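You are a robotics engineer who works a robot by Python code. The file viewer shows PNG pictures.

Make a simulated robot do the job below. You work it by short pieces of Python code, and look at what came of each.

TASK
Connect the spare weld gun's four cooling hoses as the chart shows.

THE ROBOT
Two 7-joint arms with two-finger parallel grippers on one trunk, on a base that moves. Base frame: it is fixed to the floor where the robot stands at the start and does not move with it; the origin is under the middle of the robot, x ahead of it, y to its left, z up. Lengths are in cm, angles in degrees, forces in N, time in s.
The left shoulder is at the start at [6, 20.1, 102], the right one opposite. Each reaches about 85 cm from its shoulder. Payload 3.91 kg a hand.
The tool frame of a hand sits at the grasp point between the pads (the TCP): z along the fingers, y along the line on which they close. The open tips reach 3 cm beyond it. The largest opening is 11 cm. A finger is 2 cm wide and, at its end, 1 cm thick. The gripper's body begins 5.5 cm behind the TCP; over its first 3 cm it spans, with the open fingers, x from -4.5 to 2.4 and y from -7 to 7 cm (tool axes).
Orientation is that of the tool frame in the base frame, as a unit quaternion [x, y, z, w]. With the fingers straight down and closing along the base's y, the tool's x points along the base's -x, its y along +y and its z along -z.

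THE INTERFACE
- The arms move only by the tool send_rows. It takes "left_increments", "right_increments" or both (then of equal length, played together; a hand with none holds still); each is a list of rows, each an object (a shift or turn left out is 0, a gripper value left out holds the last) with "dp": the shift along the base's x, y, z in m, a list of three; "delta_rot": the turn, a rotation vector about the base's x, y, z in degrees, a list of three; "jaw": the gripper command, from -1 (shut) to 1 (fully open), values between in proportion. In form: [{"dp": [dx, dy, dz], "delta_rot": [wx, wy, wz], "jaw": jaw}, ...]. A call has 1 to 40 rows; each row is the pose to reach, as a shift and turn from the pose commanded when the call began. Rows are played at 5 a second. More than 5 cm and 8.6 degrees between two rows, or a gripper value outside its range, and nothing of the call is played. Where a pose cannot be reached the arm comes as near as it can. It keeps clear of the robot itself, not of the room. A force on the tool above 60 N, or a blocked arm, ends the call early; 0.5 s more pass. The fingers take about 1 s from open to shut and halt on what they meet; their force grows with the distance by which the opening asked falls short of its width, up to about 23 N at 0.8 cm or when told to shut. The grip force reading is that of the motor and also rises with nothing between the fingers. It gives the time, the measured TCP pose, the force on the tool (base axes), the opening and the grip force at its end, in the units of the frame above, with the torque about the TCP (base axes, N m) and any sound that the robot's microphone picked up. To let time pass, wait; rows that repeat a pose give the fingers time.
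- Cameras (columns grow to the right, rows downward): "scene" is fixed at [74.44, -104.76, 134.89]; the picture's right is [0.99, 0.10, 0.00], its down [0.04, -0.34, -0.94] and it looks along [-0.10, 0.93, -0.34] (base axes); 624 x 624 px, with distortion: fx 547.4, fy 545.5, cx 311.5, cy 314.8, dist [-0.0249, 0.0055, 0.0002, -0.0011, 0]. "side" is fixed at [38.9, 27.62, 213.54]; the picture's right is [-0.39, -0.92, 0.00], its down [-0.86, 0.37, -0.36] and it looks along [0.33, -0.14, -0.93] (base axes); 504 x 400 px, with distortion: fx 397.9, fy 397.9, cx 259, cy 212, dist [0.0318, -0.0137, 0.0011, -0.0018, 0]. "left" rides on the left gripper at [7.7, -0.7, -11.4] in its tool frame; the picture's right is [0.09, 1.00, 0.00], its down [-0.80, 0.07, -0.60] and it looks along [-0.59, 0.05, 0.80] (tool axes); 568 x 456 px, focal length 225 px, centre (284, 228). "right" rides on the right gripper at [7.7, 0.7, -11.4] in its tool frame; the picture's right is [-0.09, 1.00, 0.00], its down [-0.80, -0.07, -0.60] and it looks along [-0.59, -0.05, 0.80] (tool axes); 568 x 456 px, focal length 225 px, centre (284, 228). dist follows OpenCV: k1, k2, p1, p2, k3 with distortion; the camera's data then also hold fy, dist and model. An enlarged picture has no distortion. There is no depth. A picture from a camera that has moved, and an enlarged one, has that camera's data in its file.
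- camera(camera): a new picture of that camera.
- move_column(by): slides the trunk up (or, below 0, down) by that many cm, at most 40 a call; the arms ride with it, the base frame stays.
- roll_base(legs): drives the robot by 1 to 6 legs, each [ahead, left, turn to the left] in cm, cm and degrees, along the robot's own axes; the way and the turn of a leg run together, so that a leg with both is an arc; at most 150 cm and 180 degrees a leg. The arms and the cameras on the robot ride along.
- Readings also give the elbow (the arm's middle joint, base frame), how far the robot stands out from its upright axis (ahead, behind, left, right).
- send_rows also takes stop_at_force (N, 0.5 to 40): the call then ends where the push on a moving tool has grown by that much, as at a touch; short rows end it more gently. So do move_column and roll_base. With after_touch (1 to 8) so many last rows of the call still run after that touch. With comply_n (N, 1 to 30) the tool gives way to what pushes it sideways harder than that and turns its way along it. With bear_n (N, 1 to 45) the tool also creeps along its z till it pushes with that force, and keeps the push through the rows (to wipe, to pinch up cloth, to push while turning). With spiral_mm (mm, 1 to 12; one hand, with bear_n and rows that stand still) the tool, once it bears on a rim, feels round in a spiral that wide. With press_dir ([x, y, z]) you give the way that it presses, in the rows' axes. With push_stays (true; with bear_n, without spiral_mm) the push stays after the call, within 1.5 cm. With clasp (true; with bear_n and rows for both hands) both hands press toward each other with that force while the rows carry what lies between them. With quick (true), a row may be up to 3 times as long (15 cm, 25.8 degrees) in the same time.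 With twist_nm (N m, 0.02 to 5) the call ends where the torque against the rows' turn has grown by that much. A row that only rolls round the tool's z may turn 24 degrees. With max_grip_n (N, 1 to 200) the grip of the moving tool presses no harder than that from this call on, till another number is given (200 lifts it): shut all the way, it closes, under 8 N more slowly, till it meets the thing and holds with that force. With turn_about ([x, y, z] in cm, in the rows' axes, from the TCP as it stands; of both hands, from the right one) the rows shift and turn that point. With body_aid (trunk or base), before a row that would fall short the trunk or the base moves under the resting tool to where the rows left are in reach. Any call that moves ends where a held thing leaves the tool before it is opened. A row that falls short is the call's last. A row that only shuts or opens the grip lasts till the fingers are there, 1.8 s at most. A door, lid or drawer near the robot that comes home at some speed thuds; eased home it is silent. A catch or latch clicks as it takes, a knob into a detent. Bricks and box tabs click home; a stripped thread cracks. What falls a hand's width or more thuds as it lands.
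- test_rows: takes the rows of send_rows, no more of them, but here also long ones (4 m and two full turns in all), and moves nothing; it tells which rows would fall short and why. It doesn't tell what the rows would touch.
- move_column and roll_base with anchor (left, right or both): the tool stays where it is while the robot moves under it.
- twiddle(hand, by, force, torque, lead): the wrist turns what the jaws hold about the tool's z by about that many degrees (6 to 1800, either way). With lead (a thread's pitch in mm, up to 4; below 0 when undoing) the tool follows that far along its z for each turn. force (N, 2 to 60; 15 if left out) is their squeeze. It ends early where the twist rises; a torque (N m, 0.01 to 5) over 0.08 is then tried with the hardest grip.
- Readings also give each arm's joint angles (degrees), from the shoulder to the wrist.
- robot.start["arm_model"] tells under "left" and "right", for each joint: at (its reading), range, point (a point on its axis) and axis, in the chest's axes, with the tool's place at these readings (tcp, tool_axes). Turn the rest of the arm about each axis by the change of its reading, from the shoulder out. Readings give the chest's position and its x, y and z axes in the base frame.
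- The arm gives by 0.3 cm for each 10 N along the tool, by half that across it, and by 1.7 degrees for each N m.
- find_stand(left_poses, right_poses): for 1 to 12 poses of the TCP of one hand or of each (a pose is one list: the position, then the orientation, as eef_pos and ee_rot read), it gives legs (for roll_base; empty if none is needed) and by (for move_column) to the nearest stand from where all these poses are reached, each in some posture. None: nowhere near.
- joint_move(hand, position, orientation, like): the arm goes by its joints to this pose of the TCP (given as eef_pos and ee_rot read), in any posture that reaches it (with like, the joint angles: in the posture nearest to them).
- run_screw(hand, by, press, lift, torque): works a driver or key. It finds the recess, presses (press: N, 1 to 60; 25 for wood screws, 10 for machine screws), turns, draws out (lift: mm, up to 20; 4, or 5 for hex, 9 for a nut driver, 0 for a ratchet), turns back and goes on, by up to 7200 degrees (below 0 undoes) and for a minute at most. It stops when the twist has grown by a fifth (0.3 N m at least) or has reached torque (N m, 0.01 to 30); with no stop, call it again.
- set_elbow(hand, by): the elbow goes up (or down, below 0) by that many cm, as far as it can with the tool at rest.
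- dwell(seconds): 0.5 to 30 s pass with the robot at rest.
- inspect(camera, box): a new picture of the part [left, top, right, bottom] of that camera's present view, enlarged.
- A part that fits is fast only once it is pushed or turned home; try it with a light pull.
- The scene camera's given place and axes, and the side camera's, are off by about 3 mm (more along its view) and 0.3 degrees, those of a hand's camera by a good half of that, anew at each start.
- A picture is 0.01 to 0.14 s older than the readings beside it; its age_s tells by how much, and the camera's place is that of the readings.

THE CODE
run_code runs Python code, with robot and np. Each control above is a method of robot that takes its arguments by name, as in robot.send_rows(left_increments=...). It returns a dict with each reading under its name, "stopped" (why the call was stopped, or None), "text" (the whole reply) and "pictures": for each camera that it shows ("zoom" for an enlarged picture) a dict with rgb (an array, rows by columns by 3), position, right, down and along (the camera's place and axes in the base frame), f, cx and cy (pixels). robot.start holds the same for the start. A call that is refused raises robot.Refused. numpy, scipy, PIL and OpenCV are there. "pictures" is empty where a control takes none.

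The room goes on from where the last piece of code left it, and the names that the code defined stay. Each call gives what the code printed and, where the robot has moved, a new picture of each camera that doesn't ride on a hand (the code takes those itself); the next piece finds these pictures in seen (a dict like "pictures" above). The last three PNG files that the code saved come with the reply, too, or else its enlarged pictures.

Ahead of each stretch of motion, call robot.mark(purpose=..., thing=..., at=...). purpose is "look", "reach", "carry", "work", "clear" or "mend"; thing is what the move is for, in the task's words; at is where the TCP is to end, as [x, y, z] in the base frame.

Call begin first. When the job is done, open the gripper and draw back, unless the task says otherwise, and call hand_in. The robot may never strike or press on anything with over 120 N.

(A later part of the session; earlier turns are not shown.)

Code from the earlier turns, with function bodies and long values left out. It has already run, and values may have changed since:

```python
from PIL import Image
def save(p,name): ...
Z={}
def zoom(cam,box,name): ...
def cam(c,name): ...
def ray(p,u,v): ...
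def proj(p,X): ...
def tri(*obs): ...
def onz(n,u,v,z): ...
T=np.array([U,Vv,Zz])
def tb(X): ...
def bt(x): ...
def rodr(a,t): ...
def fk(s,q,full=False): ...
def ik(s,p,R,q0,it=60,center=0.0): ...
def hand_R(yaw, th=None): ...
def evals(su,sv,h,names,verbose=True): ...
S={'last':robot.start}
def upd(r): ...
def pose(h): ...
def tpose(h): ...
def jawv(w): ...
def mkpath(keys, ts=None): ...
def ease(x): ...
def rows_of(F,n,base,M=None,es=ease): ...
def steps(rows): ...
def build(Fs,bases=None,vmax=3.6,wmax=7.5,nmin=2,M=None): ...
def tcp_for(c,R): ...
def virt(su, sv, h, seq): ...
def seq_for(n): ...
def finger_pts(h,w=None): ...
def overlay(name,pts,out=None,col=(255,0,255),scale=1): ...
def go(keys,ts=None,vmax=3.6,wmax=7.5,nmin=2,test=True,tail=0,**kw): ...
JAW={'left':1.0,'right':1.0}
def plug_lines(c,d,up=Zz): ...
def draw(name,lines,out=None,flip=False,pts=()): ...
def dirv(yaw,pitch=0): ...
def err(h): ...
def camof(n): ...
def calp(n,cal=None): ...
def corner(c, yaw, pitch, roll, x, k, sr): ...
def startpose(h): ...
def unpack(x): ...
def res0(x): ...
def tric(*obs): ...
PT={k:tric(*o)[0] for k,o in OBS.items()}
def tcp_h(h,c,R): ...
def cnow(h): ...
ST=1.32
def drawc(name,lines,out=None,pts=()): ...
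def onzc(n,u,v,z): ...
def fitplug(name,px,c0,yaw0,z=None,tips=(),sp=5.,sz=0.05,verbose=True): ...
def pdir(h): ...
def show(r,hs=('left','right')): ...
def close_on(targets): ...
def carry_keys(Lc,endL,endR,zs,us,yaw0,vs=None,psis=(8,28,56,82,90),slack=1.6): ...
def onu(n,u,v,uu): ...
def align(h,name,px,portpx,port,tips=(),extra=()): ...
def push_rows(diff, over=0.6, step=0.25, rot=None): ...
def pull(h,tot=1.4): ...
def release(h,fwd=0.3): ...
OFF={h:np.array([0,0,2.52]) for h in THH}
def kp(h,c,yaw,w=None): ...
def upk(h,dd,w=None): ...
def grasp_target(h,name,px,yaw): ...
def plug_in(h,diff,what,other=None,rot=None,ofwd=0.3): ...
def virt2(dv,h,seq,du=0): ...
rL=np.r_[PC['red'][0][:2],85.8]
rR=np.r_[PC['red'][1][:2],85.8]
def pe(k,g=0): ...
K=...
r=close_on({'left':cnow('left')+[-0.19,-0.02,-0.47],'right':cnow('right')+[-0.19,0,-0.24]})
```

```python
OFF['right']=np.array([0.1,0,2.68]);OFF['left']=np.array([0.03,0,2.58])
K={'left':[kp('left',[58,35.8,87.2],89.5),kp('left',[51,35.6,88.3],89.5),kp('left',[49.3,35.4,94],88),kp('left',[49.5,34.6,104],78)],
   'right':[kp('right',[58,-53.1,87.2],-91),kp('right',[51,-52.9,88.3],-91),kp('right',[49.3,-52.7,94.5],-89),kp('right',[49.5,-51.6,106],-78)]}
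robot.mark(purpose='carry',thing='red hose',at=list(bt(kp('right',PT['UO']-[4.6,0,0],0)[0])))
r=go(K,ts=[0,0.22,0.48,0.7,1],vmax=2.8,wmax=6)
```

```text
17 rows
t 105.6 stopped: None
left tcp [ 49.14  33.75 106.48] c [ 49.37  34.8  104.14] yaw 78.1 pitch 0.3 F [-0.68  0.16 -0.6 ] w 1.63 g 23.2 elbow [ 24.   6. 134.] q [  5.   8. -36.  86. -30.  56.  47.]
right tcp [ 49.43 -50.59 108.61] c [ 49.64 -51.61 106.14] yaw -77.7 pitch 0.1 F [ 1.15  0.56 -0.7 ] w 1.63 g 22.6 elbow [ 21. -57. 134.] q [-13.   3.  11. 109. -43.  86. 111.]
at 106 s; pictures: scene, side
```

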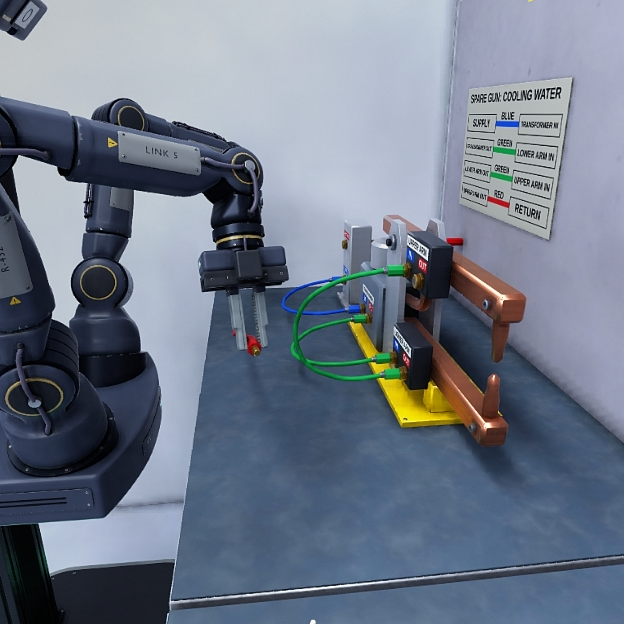

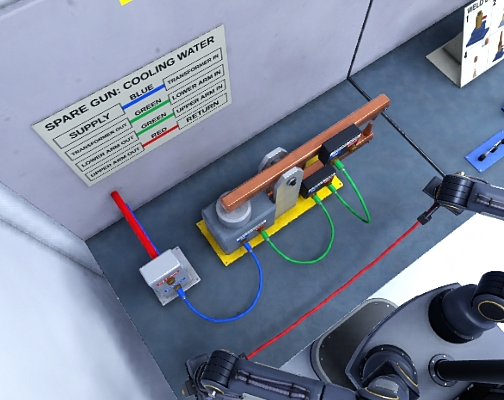

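```python
eL=PT['RET']+[-4.6,-0.2,0];eR=PT['UO']+[-4.6,-0.08,0]
K={'left':[kp('left',[54.5,32,111],55),kp('left',[62,28,109.5],22),kp('left',[68,25.6,103.8],3),kp('left',eL,0)],
   'right':[kp('right',[54.5,-47.5,116],-55),kp('right',[62,-42.3,117],-22),kp('right',[68,-39.7,112.3],-3),kp('right',eR,0)]}
r=go(K,ts=[0,0.3,0.6,0.85,1],vmax=2.8,wmax=6)
if r:
    zoom('left',[236,165,331,241],'L28z');zoom('right',[236,165,331,241],'R28z');zoom('scene',[335,215,439,319],'c28z')
```

```text
27 rows
t 112.3 stopped: None
left tcp [ 69.64  25.21 104.37] c [ 70.71  25.19 102.02] yaw -0.2 pitch 0.1 F [-0.23  0.77 -0.6 ] w 1.66 g 23.4 elbow [ 34.   9. 128.] q [ 18.  28. -17.  62.   6.  59. -37.]
right tcp [ 69.79 -39.24 113.02] c [ 70.83 -39.25 110.55] yaw 0.1 pitch -0.0 F [ 0.19  0.37 -0.1 ] w 1.66 g 23.0 elbow [ 34. -55. 131.] q [ -7.  26.  22.  76. -40.  69.  32.]
at 112 s; pictures: scene, side, L28z.png, R28z.png, c28z.png
```

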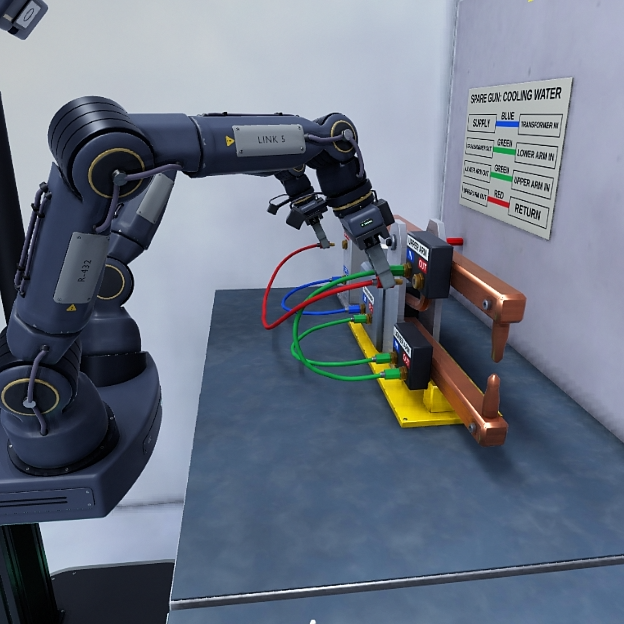

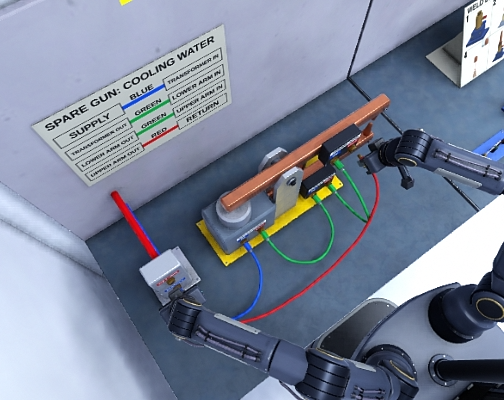

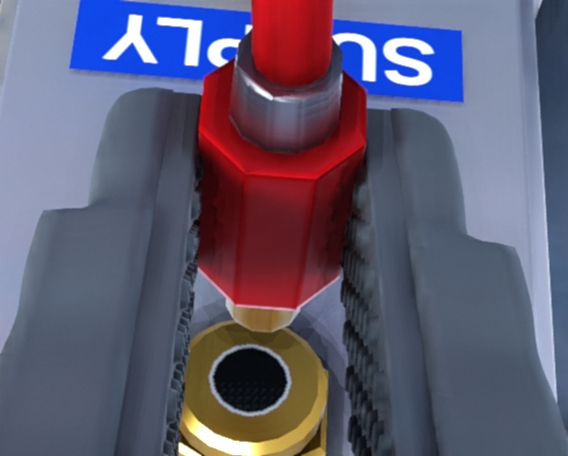

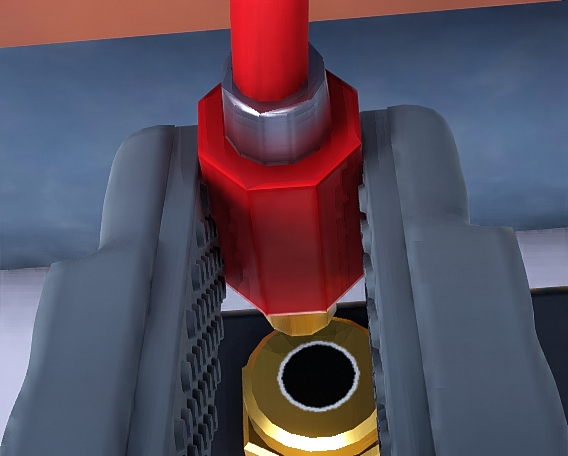

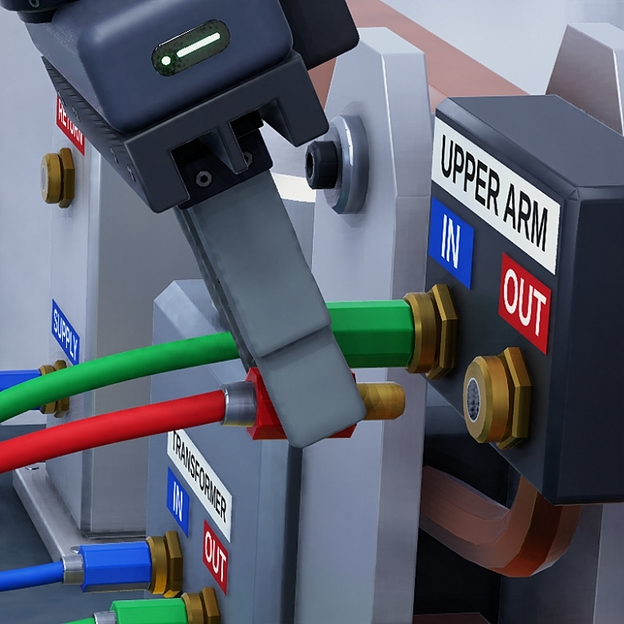

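```python
pxR=[(249,190),(316,186),(198,153),(362,143),(198,102),(357,90),(267,315),(328,311),(224,280),(364,272)]
pxL=[(246,174),(317,179),(200,131),(365,142),(205,77),(367,89),(235,305),(298,309),(198,266),(342,276)]
aR=align('right','R28z',pxR,(318.5,376),'UO',tips=[('c28z',403,400)],extra=[('c28z',473,400)])
aL=align('left','L28z',pxL,(250,380),'RET',extra=[('c28z',43.5,177.5)])
zoom('scene',[290,200,394,304],'c29z')
```

```text
R28z c [ 70.73 -39.26 110.51] yaw,pitch,roll [-0.71  0.43 -0.27] rms 0.85
right tip [ 73.35 -39.3  110.53] port by hand cam [ 75.37 -39.16 110.49] port fixed [ 75.37 -39.18 110.52] diff [ 2.01  0.14 -0.04]
  tri (array([ 75.36, -39.15, 110.5 ]), [0.01, 0.01])
  plug in tool [ 0.21 -0.01  2.68]
L28z c [ 70.68  24.99 102.02] yaw,pitch,roll [1.03 0.36 0.1 ] rms 0.35
left tip [ 73.3   25.04 102.04] port by hand cam [ 75.45  24.97 102.07] port fixed [ 75.45  25.27 101.97] diff [ 2.15 -0.07  0.03]
  tri (array([ 75.37,  24.97, 102.08]), [0.03, 0.03])
  plug in tool [ 0.06 -0.2   2.57]
at 112 s; pictures: c29z.png
```

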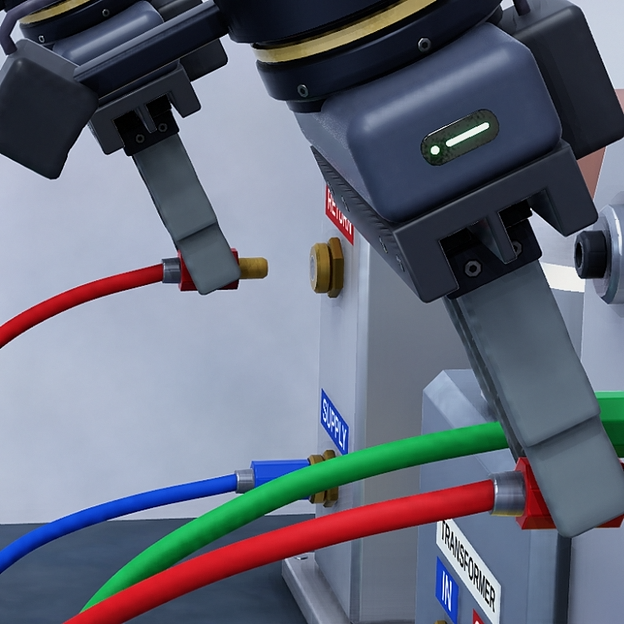

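```python
r=plug_in('right',[2.01,0.13,-0.05],'red hose into UPPER ARM OUT',rot=[0,0,0.4])
zoom('right',[236,160,331,236],'R30z');zoom('scene',[335,215,439,319],'c30z')
```

```text
t 114.9 stopped: stopped in row 10 (right hand): the force on the tool changed by as much as was asked; the commanded pose now lies on the row's line, as far along as the tool got
right tcp [ 72.35 -39.07 112.98] c [ 73.31 -39.09 110.48] yaw 0.3 pitch -1.8 F [ 0.06 -2.89  0.8 ] w 1.67 g 22.8 elbow [ 37. -54. 130.] q [ -8.  31.  21.  68. -40.  73.  30.]
  > stopped in row 10 (right hand): the force on the tool changed by as much as was asked; the commanded pose now lies on the row's line, as far along as the tool got
at 115 s; pictures: scene, side, R30z.png, c30z.png
```

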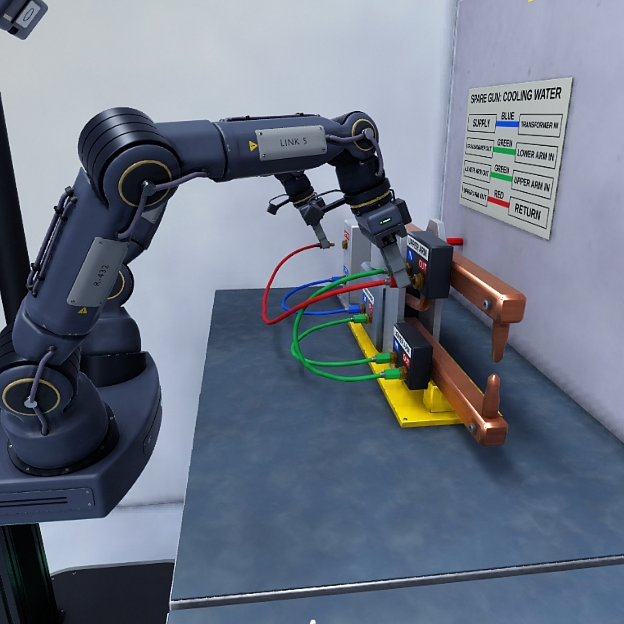

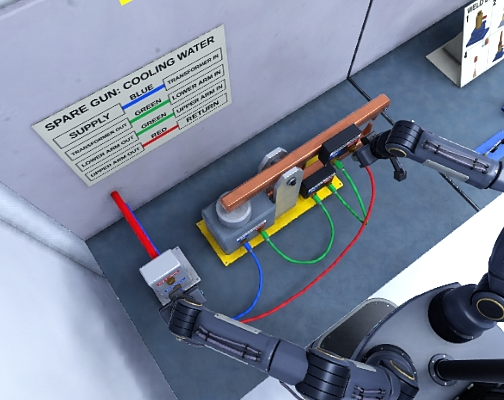

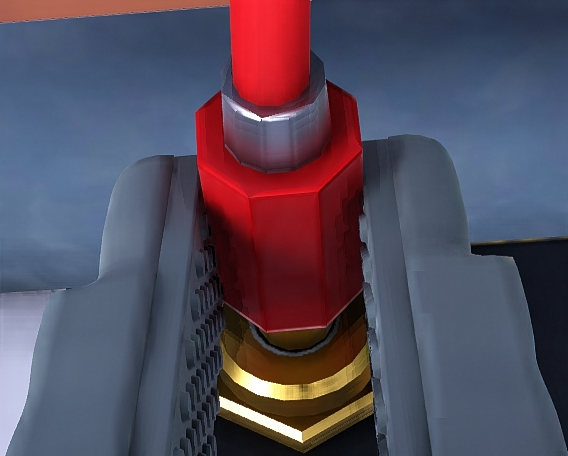

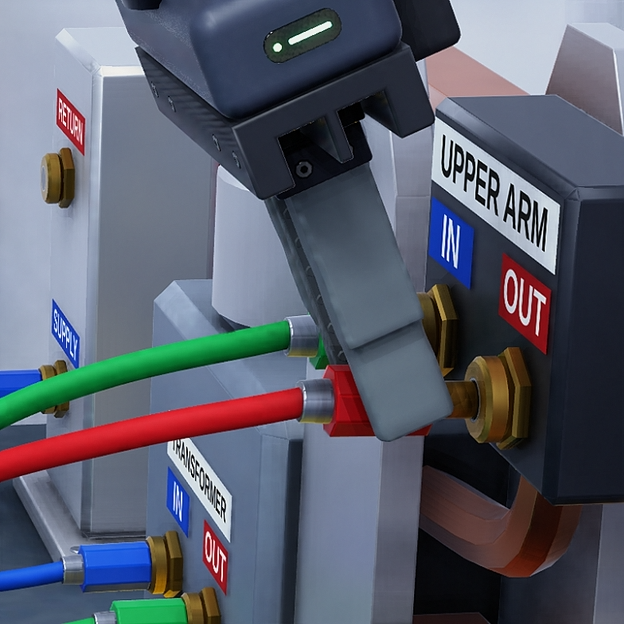

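```python
px=[(251,197),(319,193),(197,161),(362,151),(196,111),(357,99),(266,332),(327,327),(223,299),(364,289)]
x=fitplug('R30z',px,cnow('right'),0)
p,R=tpose('right');print(R.T@(x[:3]-p))
x0=fitplug('R28z',pxR,np.array([70.8,-39.25,110.5]),0)
def crop(name,box,sc,out):
    im=Image.fromarray(Z[name]['rgb']).crop(box);im.resize((im.width*sc,im.height*sc),Image.BICUBIC).save(out)
crop('c30z',(290,330,540,470),4,'a.png');crop('c28z',(210,330,540,470),3,'b.png');crop('R30z',(200,260,400,456),4,'c.png')
print(S['last']['right_wrist_torque'])
```

```text
R30z c [ 72.8  -39.06 110.54] yaw,pitch,roll [-1.06 -0.53 -1.84] rms 0.51
[0.54 0.03 2.43]
R28z c [ 70.58 -39.26 110.61] yaw,pitch,roll [-0.76 -0.63 -0.29] rms 0.42
[-0.08, -0.09, -0.14]
at 115 s; pictures: a.png, b.png, c.png
```

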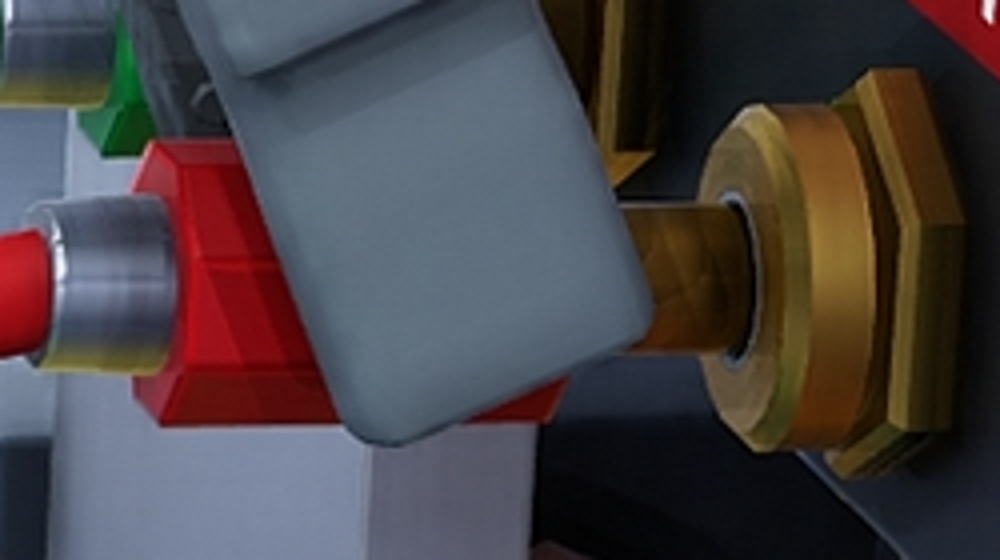

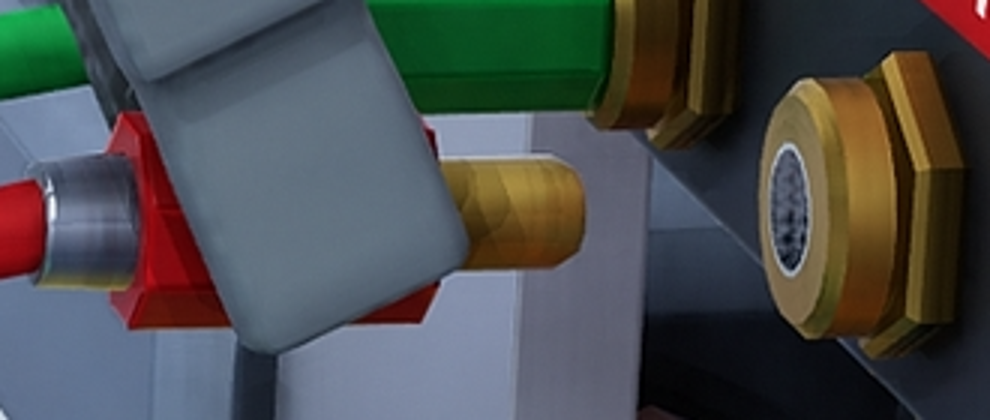

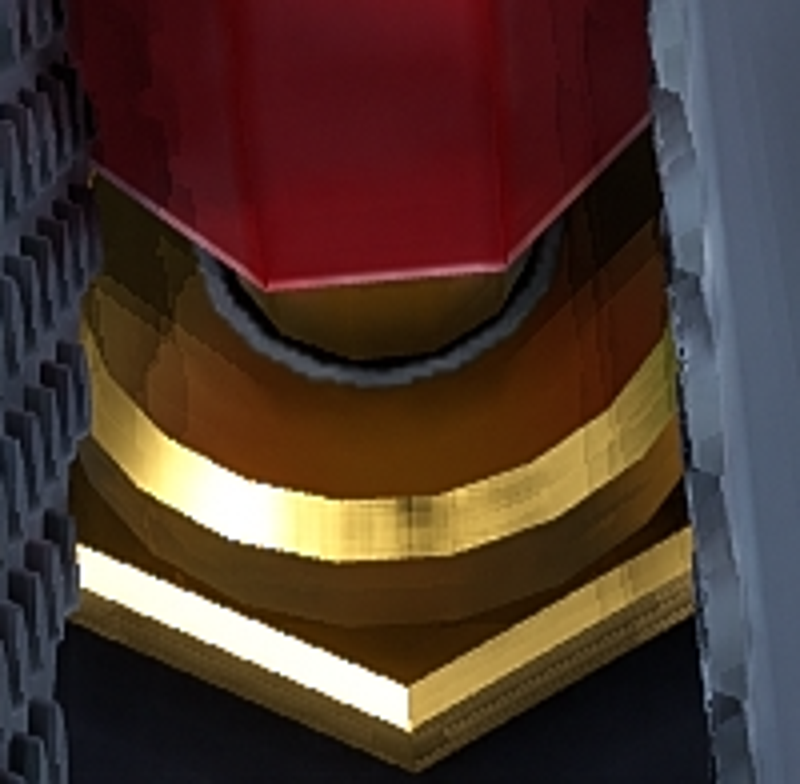

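```python
robot.mark(purpose='mend',thing='red hose into UPPER ARM OUT',at=list(bt(tpose('right')[0]+[0.75,-0.09,0])))
rows=[{'dp':list(bt([u,-0.09,0.01])/100)} for u in (-0.03,0.1,0.25,0.4,0.55,0.7,0.8)]
r=show(robot.send_rows(right_increments=rows,stop_at_force=12),('right',));print(r['right_wrist_torque'])
zoom('right',[236,160,331,236],'R31z');zoom('scene',[335,215,439,319],'c31z');crop('c31z',(290,330,540,470),4,'a.png')
```

```text
t 116.8 stopped: None
right tcp [ 72.85 -39.19 113.11] c [ 73.79 -39.21 110.6 ] yaw 0.5 pitch -2.4 F [-6.14 -2.19 -1.2 ] w 1.67 g 23.4 elbow [ 37. -54. 130.] q [ -8.  32.  21.  65. -40.  74.  28.]
[-0.08, 0.13, -0.13]
at 117 s; pictures: scene, side, R31z.png, c31z.png, a.png
```

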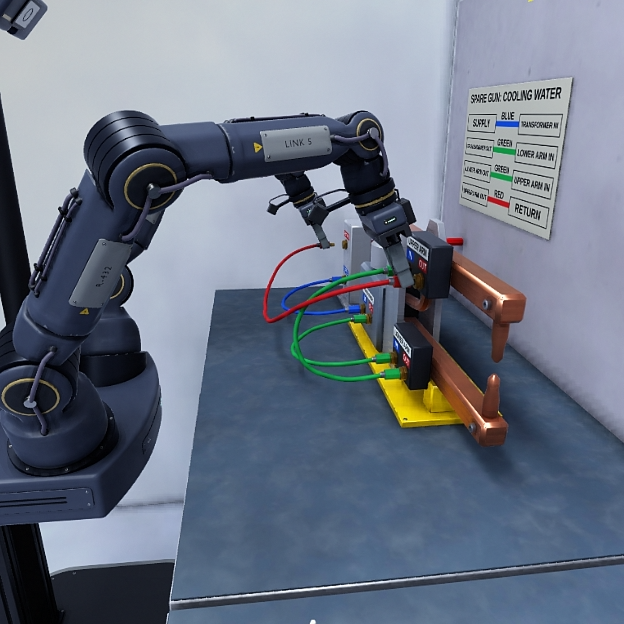

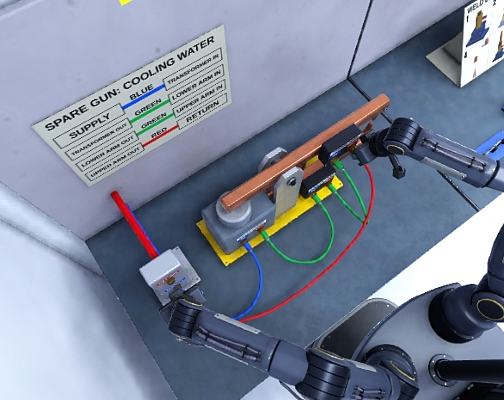

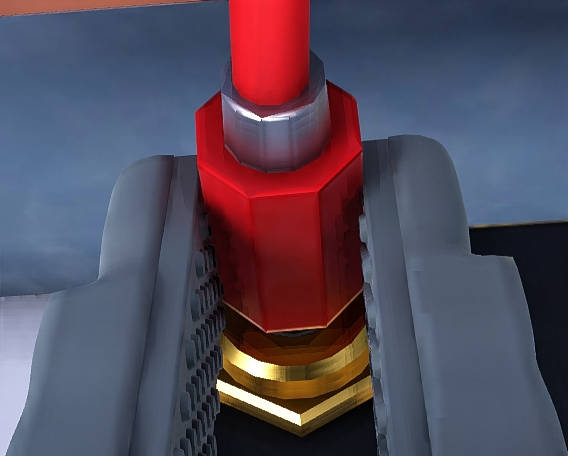

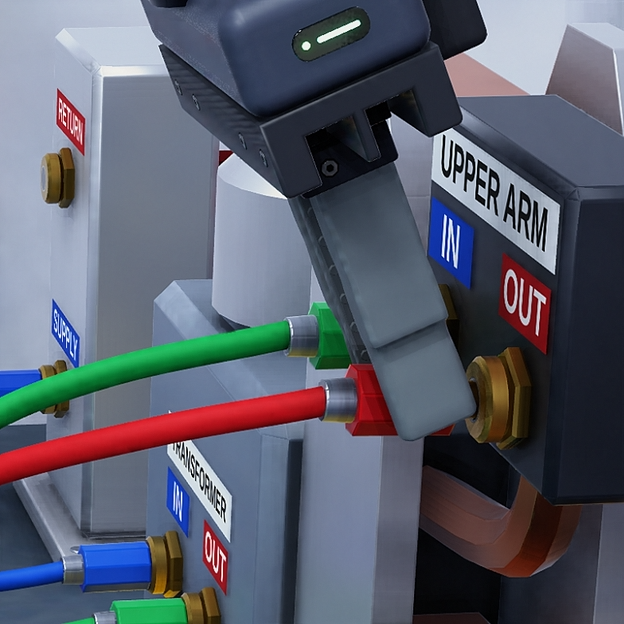

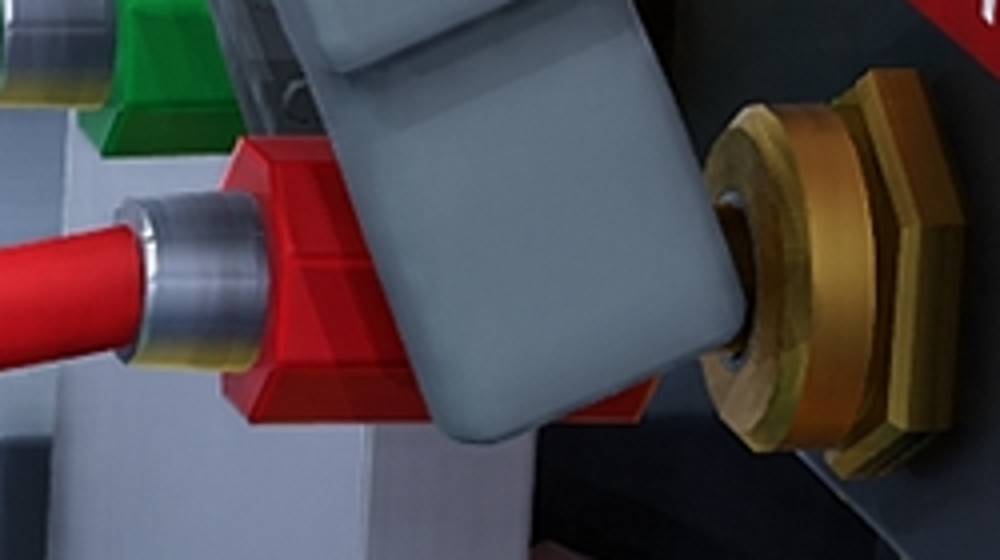

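```python
def rw(dp,jaw=None,rot=None):
    d={'dp':list(bt(dp)/100)}
    if jaw is not None:d['jaw']=jaw
    if rot is not None:d['delta_rot']=list(bt(rot))
    return d
ro=[0,0,-0.4]
rows=[rw([0.15,-0.02,0],rot=ro),rw([0.3,-0.02,0],rot=ro),rw([0.1,-0.02,0],rot=ro),rw([0.1,-0.02,0],jawv(2.4),ro),rw([-0.25,-0.02,-0.2],rot=ro),rw([-0.58,-0.02,-0.35],rot=ro),rw([-0.58,-0.02,-0.35],-1.0,ro)]
r=show(robot.send_rows(right_increments=rows),('right',));print(r['right_wrist_torque'])
zoom('right',[236,160,331,236],'R32z');zoom('scene',[335,215,439,319],'c32z');crop('c32z',(290,330,540,470),4,'a.png')
```

```text
t 119.3 stopped: None
right tcp [ 72.54 -39.07 112.67] c [ 73.5  -39.09 110.16] yaw -0.1 pitch -2.0 F [ 0.16 -1.99  1.3 ] w 1.66 g 23.3 elbow [ 37. -54. 130.] q [ -8.  31.  21.  68. -40.  72.  30.]
[-0.05, -0.05, -0.12]
at 119 s; pictures: scene, side, R32z.png, c32z.png, a.png
```

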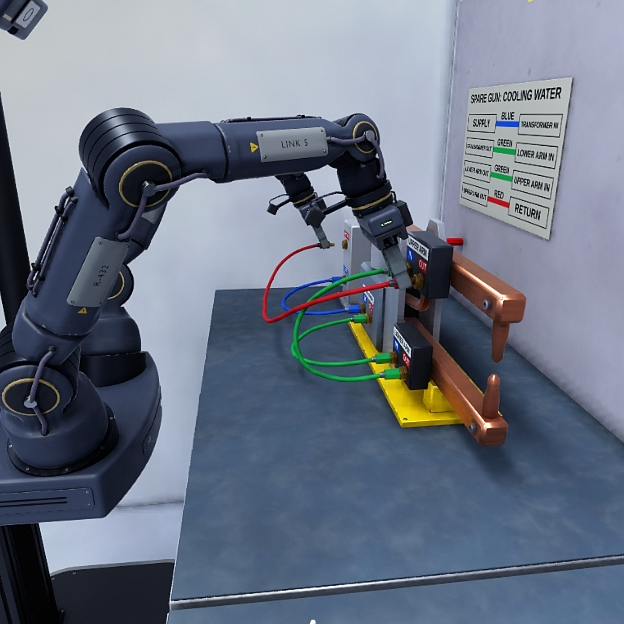

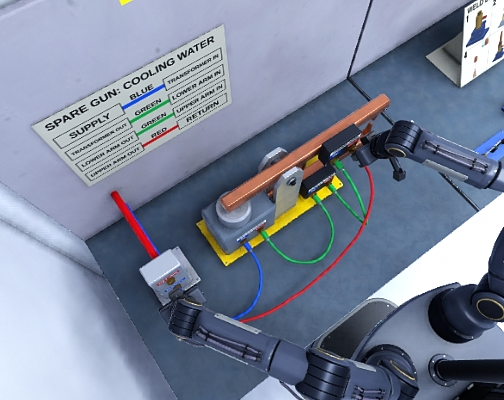

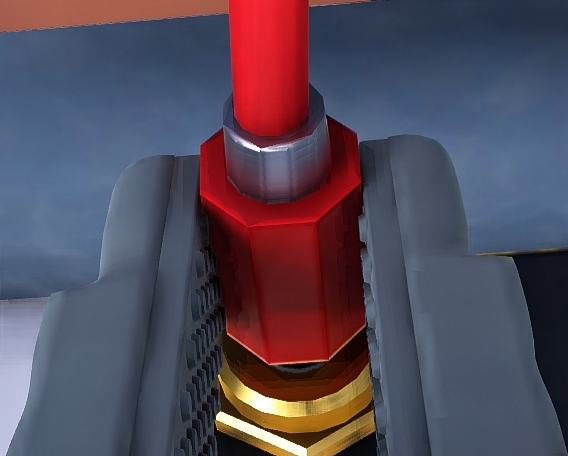

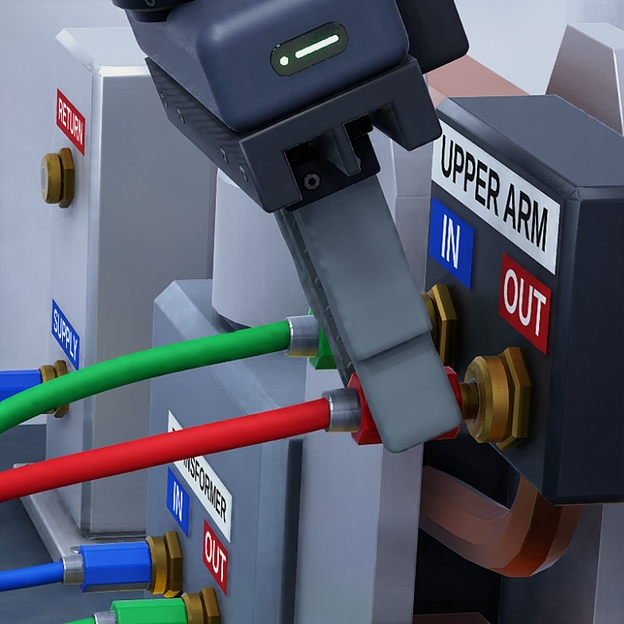

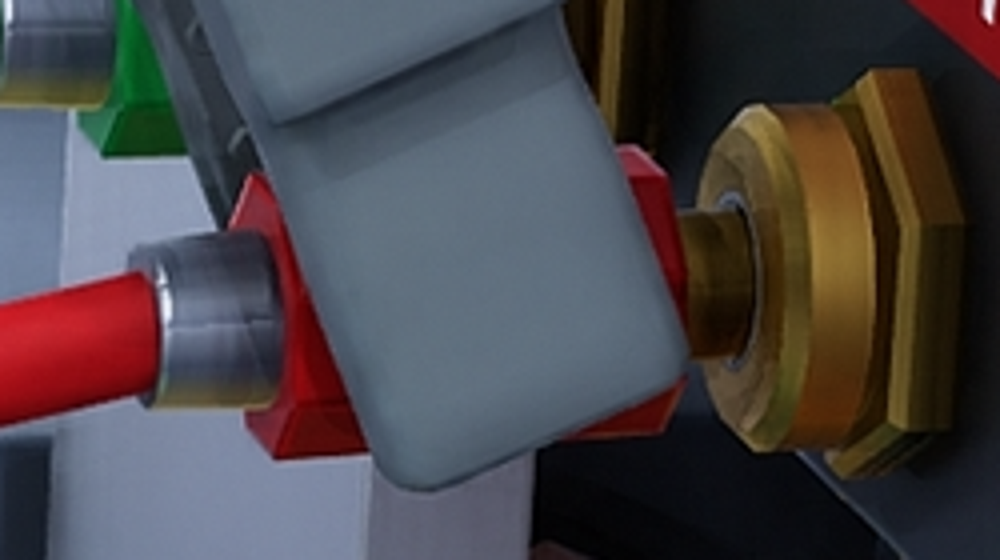

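```python
ro=[0,2.8,-0.2]
rows=[rw([0.02,-0.02,0],rot=[0,1.5,-0.1]),rw([0.1,-0.04,0],rot=ro)]+[rw([u,-0.04,0],rot=ro) for u in (0.3,0.55,0.8,1.05,1.3,1.5,1.65)]
robot.mark(purpose='work',thing='red hose into UPPER ARM OUT',at=list(bt(tpose('right')[0]+[0.7,-0.04,0.15])))
r=show(robot.send_rows(right_increments=rows,turn_about=list(bt([3.1,0,-2.2])),stop_at_force=28),('right',));print(r['right_wrist_torque'])
if 'snap' in r['text'] and not r['stopped']:
    r=pull('right',(8-(T@np.array(r['right_contact_force']))[0])/23)
zoom('right',[236,160,331,236],'R33z');zoom('scene',[335,215,439,319],'c33z');crop('c33z',(290,330,540,470),4,'a.png')
```

```text
t 121.3 stopped: None
right tcp [ 73.15 -39.16 112.93] c [ 73.93 -39.18 110.37] yaw -0.0 pitch -5.8 F [-27.51  -4.61  -0.6 ] w 1.66 g 23.0 elbow [ 39. -53. 129.] q [ -9.  35.  21.  60. -39.  79.  27.]
  > heard: snap
[-0.21, 0.46, -0.14]
t 122.3 stopped: None
right tcp [ 73.11 -39.15 112.79] c [ 73.98 -39.16 110.26] yaw -0.0 pitch -3.8 F [ 8.43 -0.79  1.5 ] w 1.63 g 22.5 elbow [ 38. -53. 130.] q [ -9.  33.  21.  64. -39.  76.  28.]
at 122 s; pictures: scene, side, R33z.png, c33z.png, a.png
```

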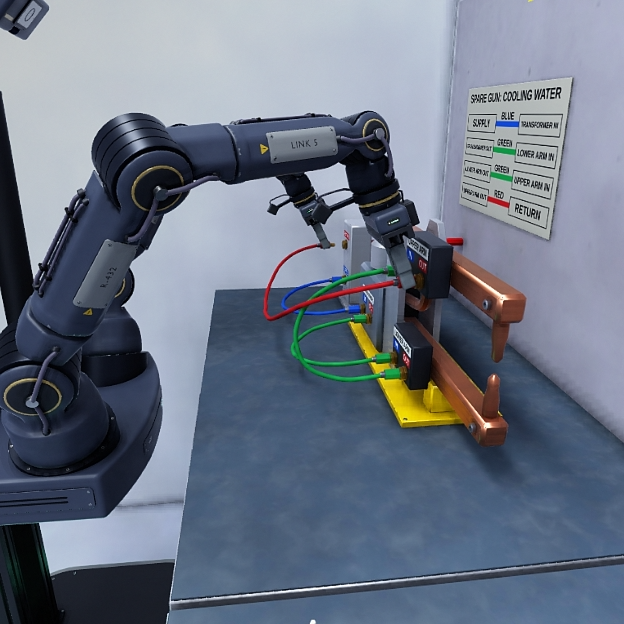

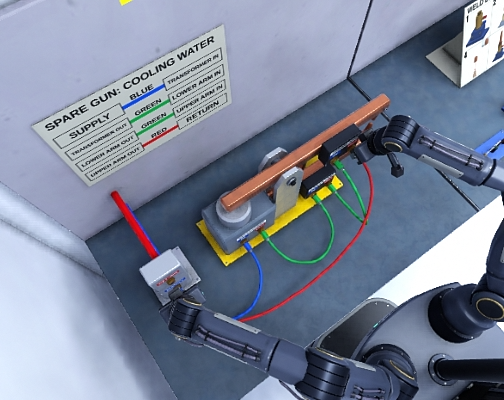

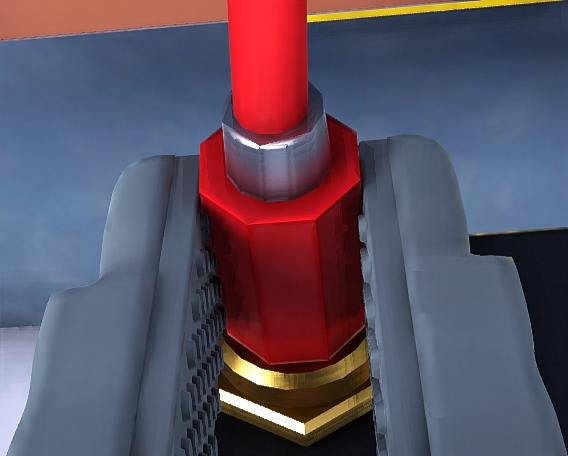

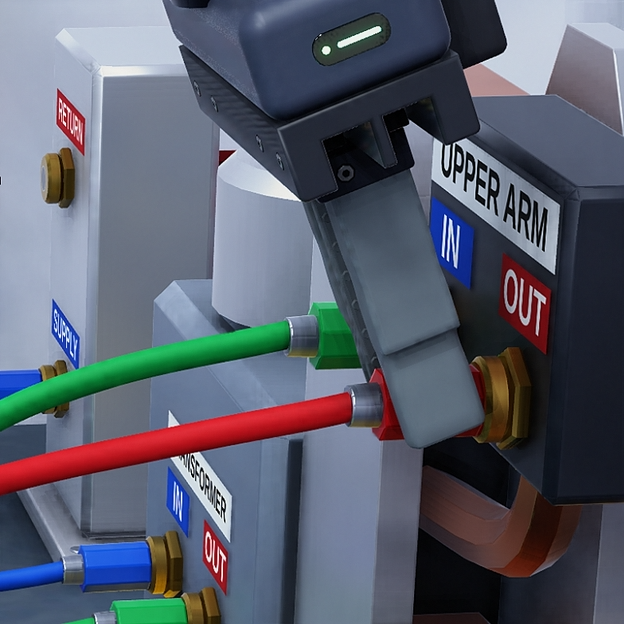

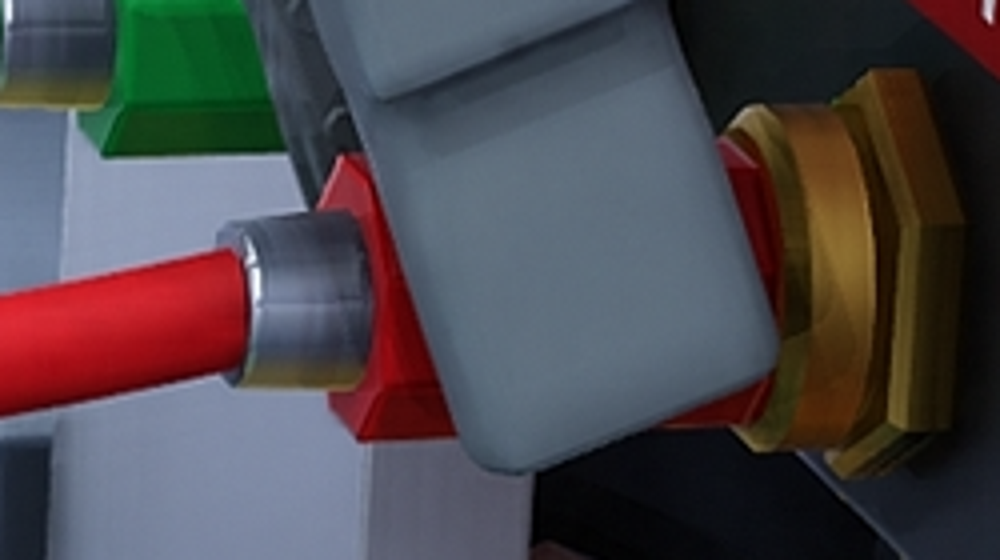

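```python
zoom('left',[236,165,331,241],'L34z');zoom('scene',[290,200,394,304],'c34z');crop('c34z',(150,220,360,320),4,'a.png')
```

```text
at 122 s; pictures: L34z.png, c34z.png, a.png
```

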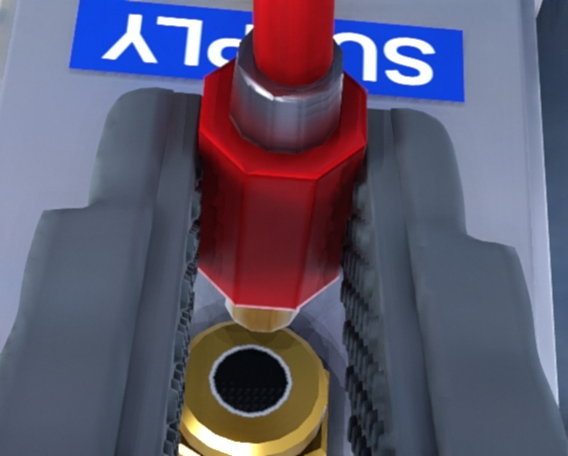

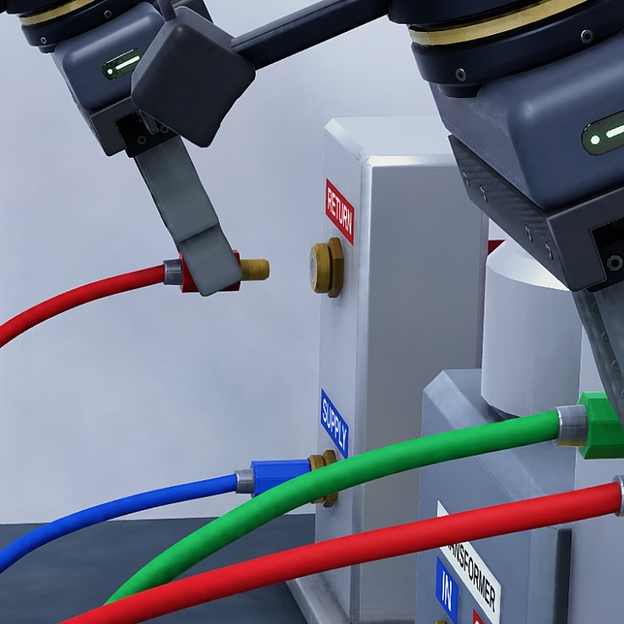

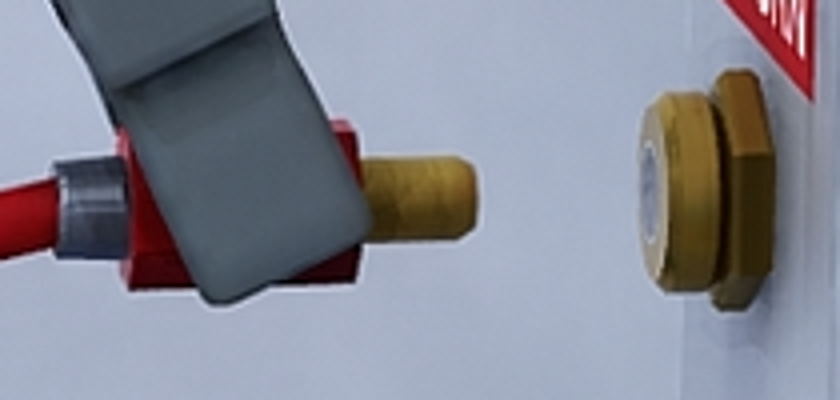

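```python
dL=np.array([2.08,-0.04,0.07]);ro=np.array([0,0,-0.5])
us=[0.6,1.2,1.75,2.0,2.2,2.4,2.6,2.8]
ll=[rw([u,dL[1]*min(1,(i+1)/2),dL[2]*min(1,(i+1)/2)],rot=ro*min(1,(i+1)/2)) for i,u in enumerate(us)]
rr=[rw([0.33,0,0])]+[rw([0.33,0,0],jawv(3.6)) for _ in us[1:]];JAW['right']=jawv(3.6);CMD={}
robot.mark(purpose='work',thing='red hose into RETURN',at=list(bt(tpose('left')[0]+dL+[ST,0,0])))
r=show(robot.send_rows(left_increments=ll,right_increments=rr,stop_at_force=14))
if not r['stopped'] and abs((T@np.array(r['left_contact_force']))[0])<9:
    r=show(robot.send_rows(left_increments=[rw([u,0,0]) for u in (0.3,0.6,0.9,1.2,1.45,1.65)],stop_at_force=28),('left',))
    if 'snap' in r['text'] and not r['stopped']:
        r=pull('left',(9-(T@np.array(r['left_contact_force']))[0])/23)
zoom('left',[236,160,331,236],'L35z');zoom('scene',[290,200,394,304],'c35z')
```

```text
t 124.4 stopped: None
left tcp [ 72.17  25.23 104.17] c [ 73.22  25.21 101.81] yaw -0.5 pitch -0.3 F [-5.14 -0.06 -1.2 ] w 1.63 g 23.5 elbow [ 37.   9. 127.] q [ 18.  33. -16.  54.   6.  62. -36.]
right tcp [ 72.9  -39.04 112.9 ] c [ 73.73 -39.07 110.35] yaw -0.1 pitch -4.9 F [0.22 0.05 0.3 ] w 3.52 g 0.0 elbow [ 38. -53. 129.] q [ -9.  34.  20.  62. -39.  77.  28.]
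t 125.8 stopped: None
left tcp [ 73.26  25.26 104.25] c [ 74.28  25.24 101.88] yaw -0.3 pitch -1.1 F [-23.13  -4.28  -0.6 ] w 1.63 g 23.4 elbow [ 38.   9. 126.] q [ 18.  36. -16.  49.   6.  66. -35.]
  > heard: snap
t 126.9 stopped: None
left tcp [ 73.1   25.16 104.19] c [ 74.18  25.15 101.85] yaw -0.4 pitch 0.3 F [ 8.33  2.82 -2.3 ] w 1.63 g 23.2 elbow [ 37.  10. 127.] q [ 18.  34. -16.  53.   6.  62. -36.]
at 127 s; pictures: scene, side, L35z.png, c35z.png
```

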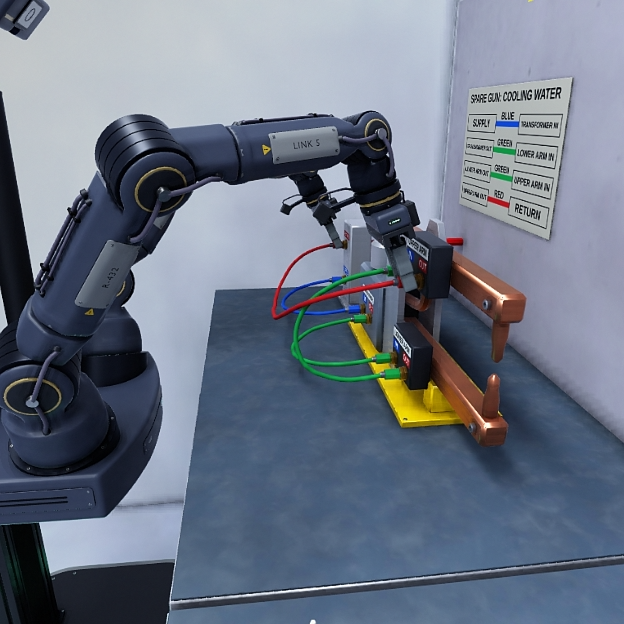

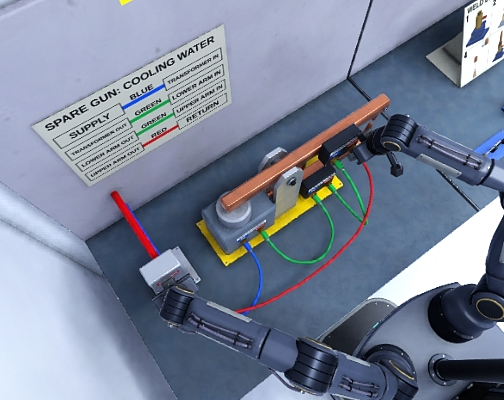

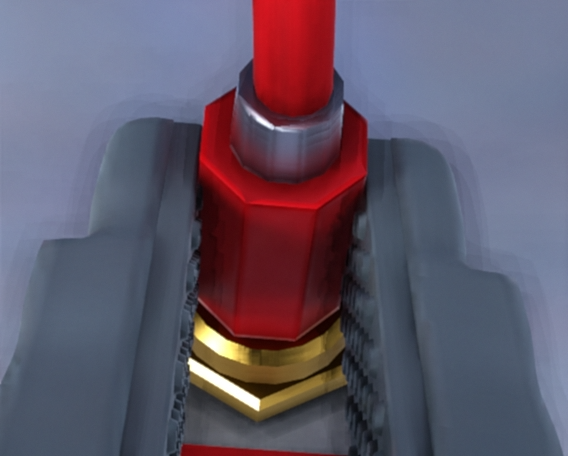

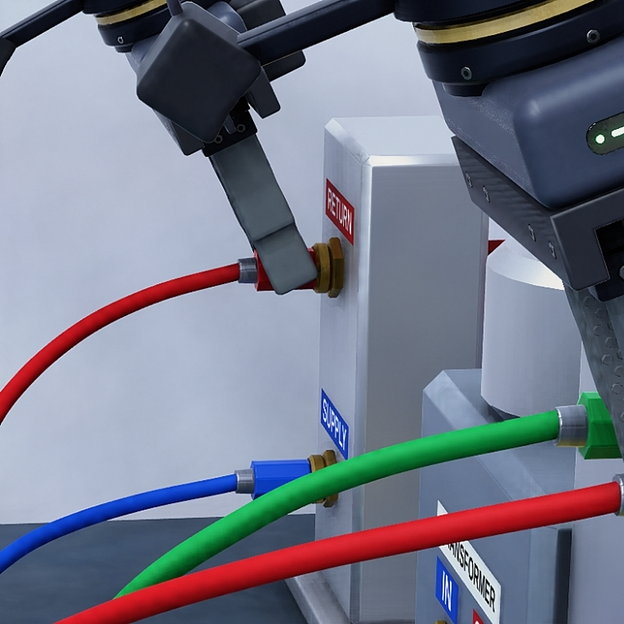

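```python
robot.mark(purpose='clear',thing='red hose',at=list(bt(kp('left',[55,19,120],0)[0])))
r=release('left',0.35)
K={'left':[upk('left',[-2.5,0,5]),kp('left',[55,19,120],0,11)],'right':[upk('right',[-2.5,0,5]),kp('right',[55,-46,124],0,11)]}
r=go(K,ts=[0,0.3,1])
zoom('scene',[320,225,435,395],'f1');zoom('side',[130,130,400,345],'f2');zoom('scene',[325,230,429,334],'f3')
```

```text
t 127.9 stopped: None
left tcp [ 73.2   25.2  104.51] c [ 74.27  25.18 102.16] yaw -0.5 pitch 0.2 F [0.13 0.59 0.1 ] w 3.51 g 0.0 elbow [ 37.   9. 126.] q [ 18.  34. -16.  52.   6.  63. -36.]
12 rows
t 130.7 stopped: None
left tcp [ 53.68  19.   122.27] c [ 54.75  19.   119.92] yaw -0.3 pitch 0.0 F [-0.76 -0.65 -0.4 ] w 11.01 g 0.0 elbow [ 18.   5. 134.] q [  6.  -3. -14.  72.  -9.  80. -26.]
right tcp [ 54.03 -45.96 126.34] c [ 55.08 -45.94 123.87] yaw 0.3 pitch 0.1 F [-0.31 -0.03  0.1 ] w 11.0 g 0.0 elbow [ 18. -58. 134.] q [ -8.  -2.  21.  80. -28.  87.  22.]
at 131 s; pictures: scene, side, f1.png, f2.png, f3.png
```

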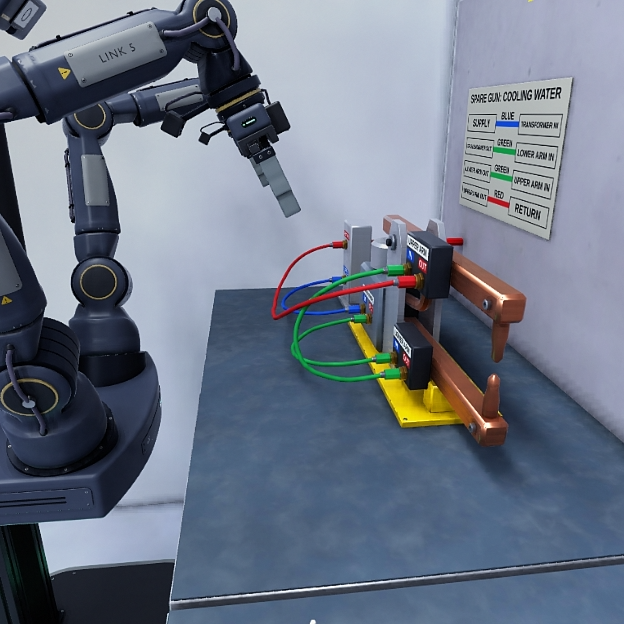

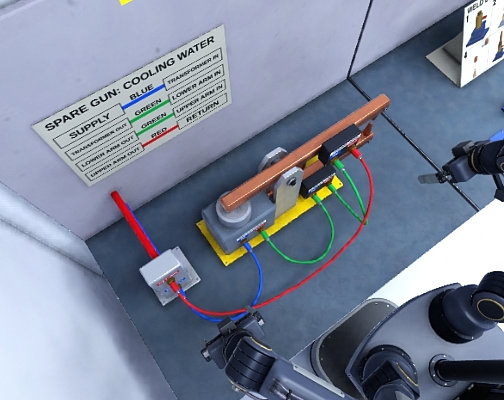

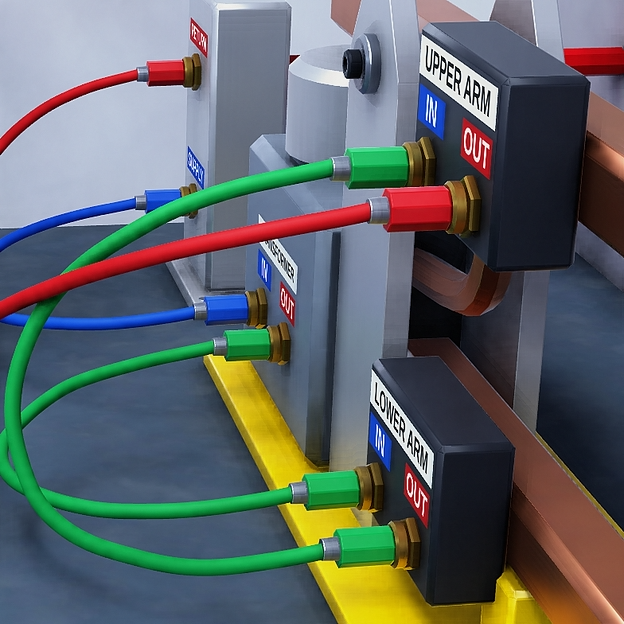

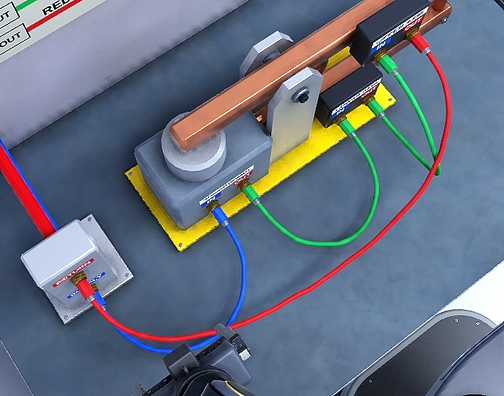

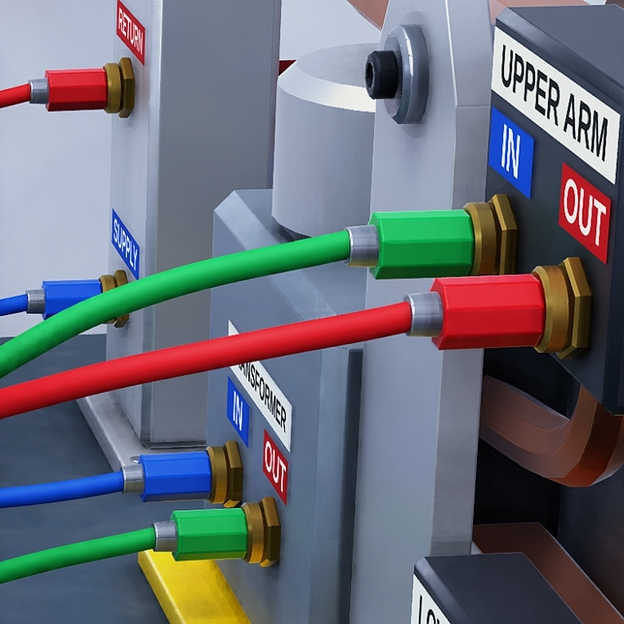

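Request:
hand_in()

```text
Handed in.
```

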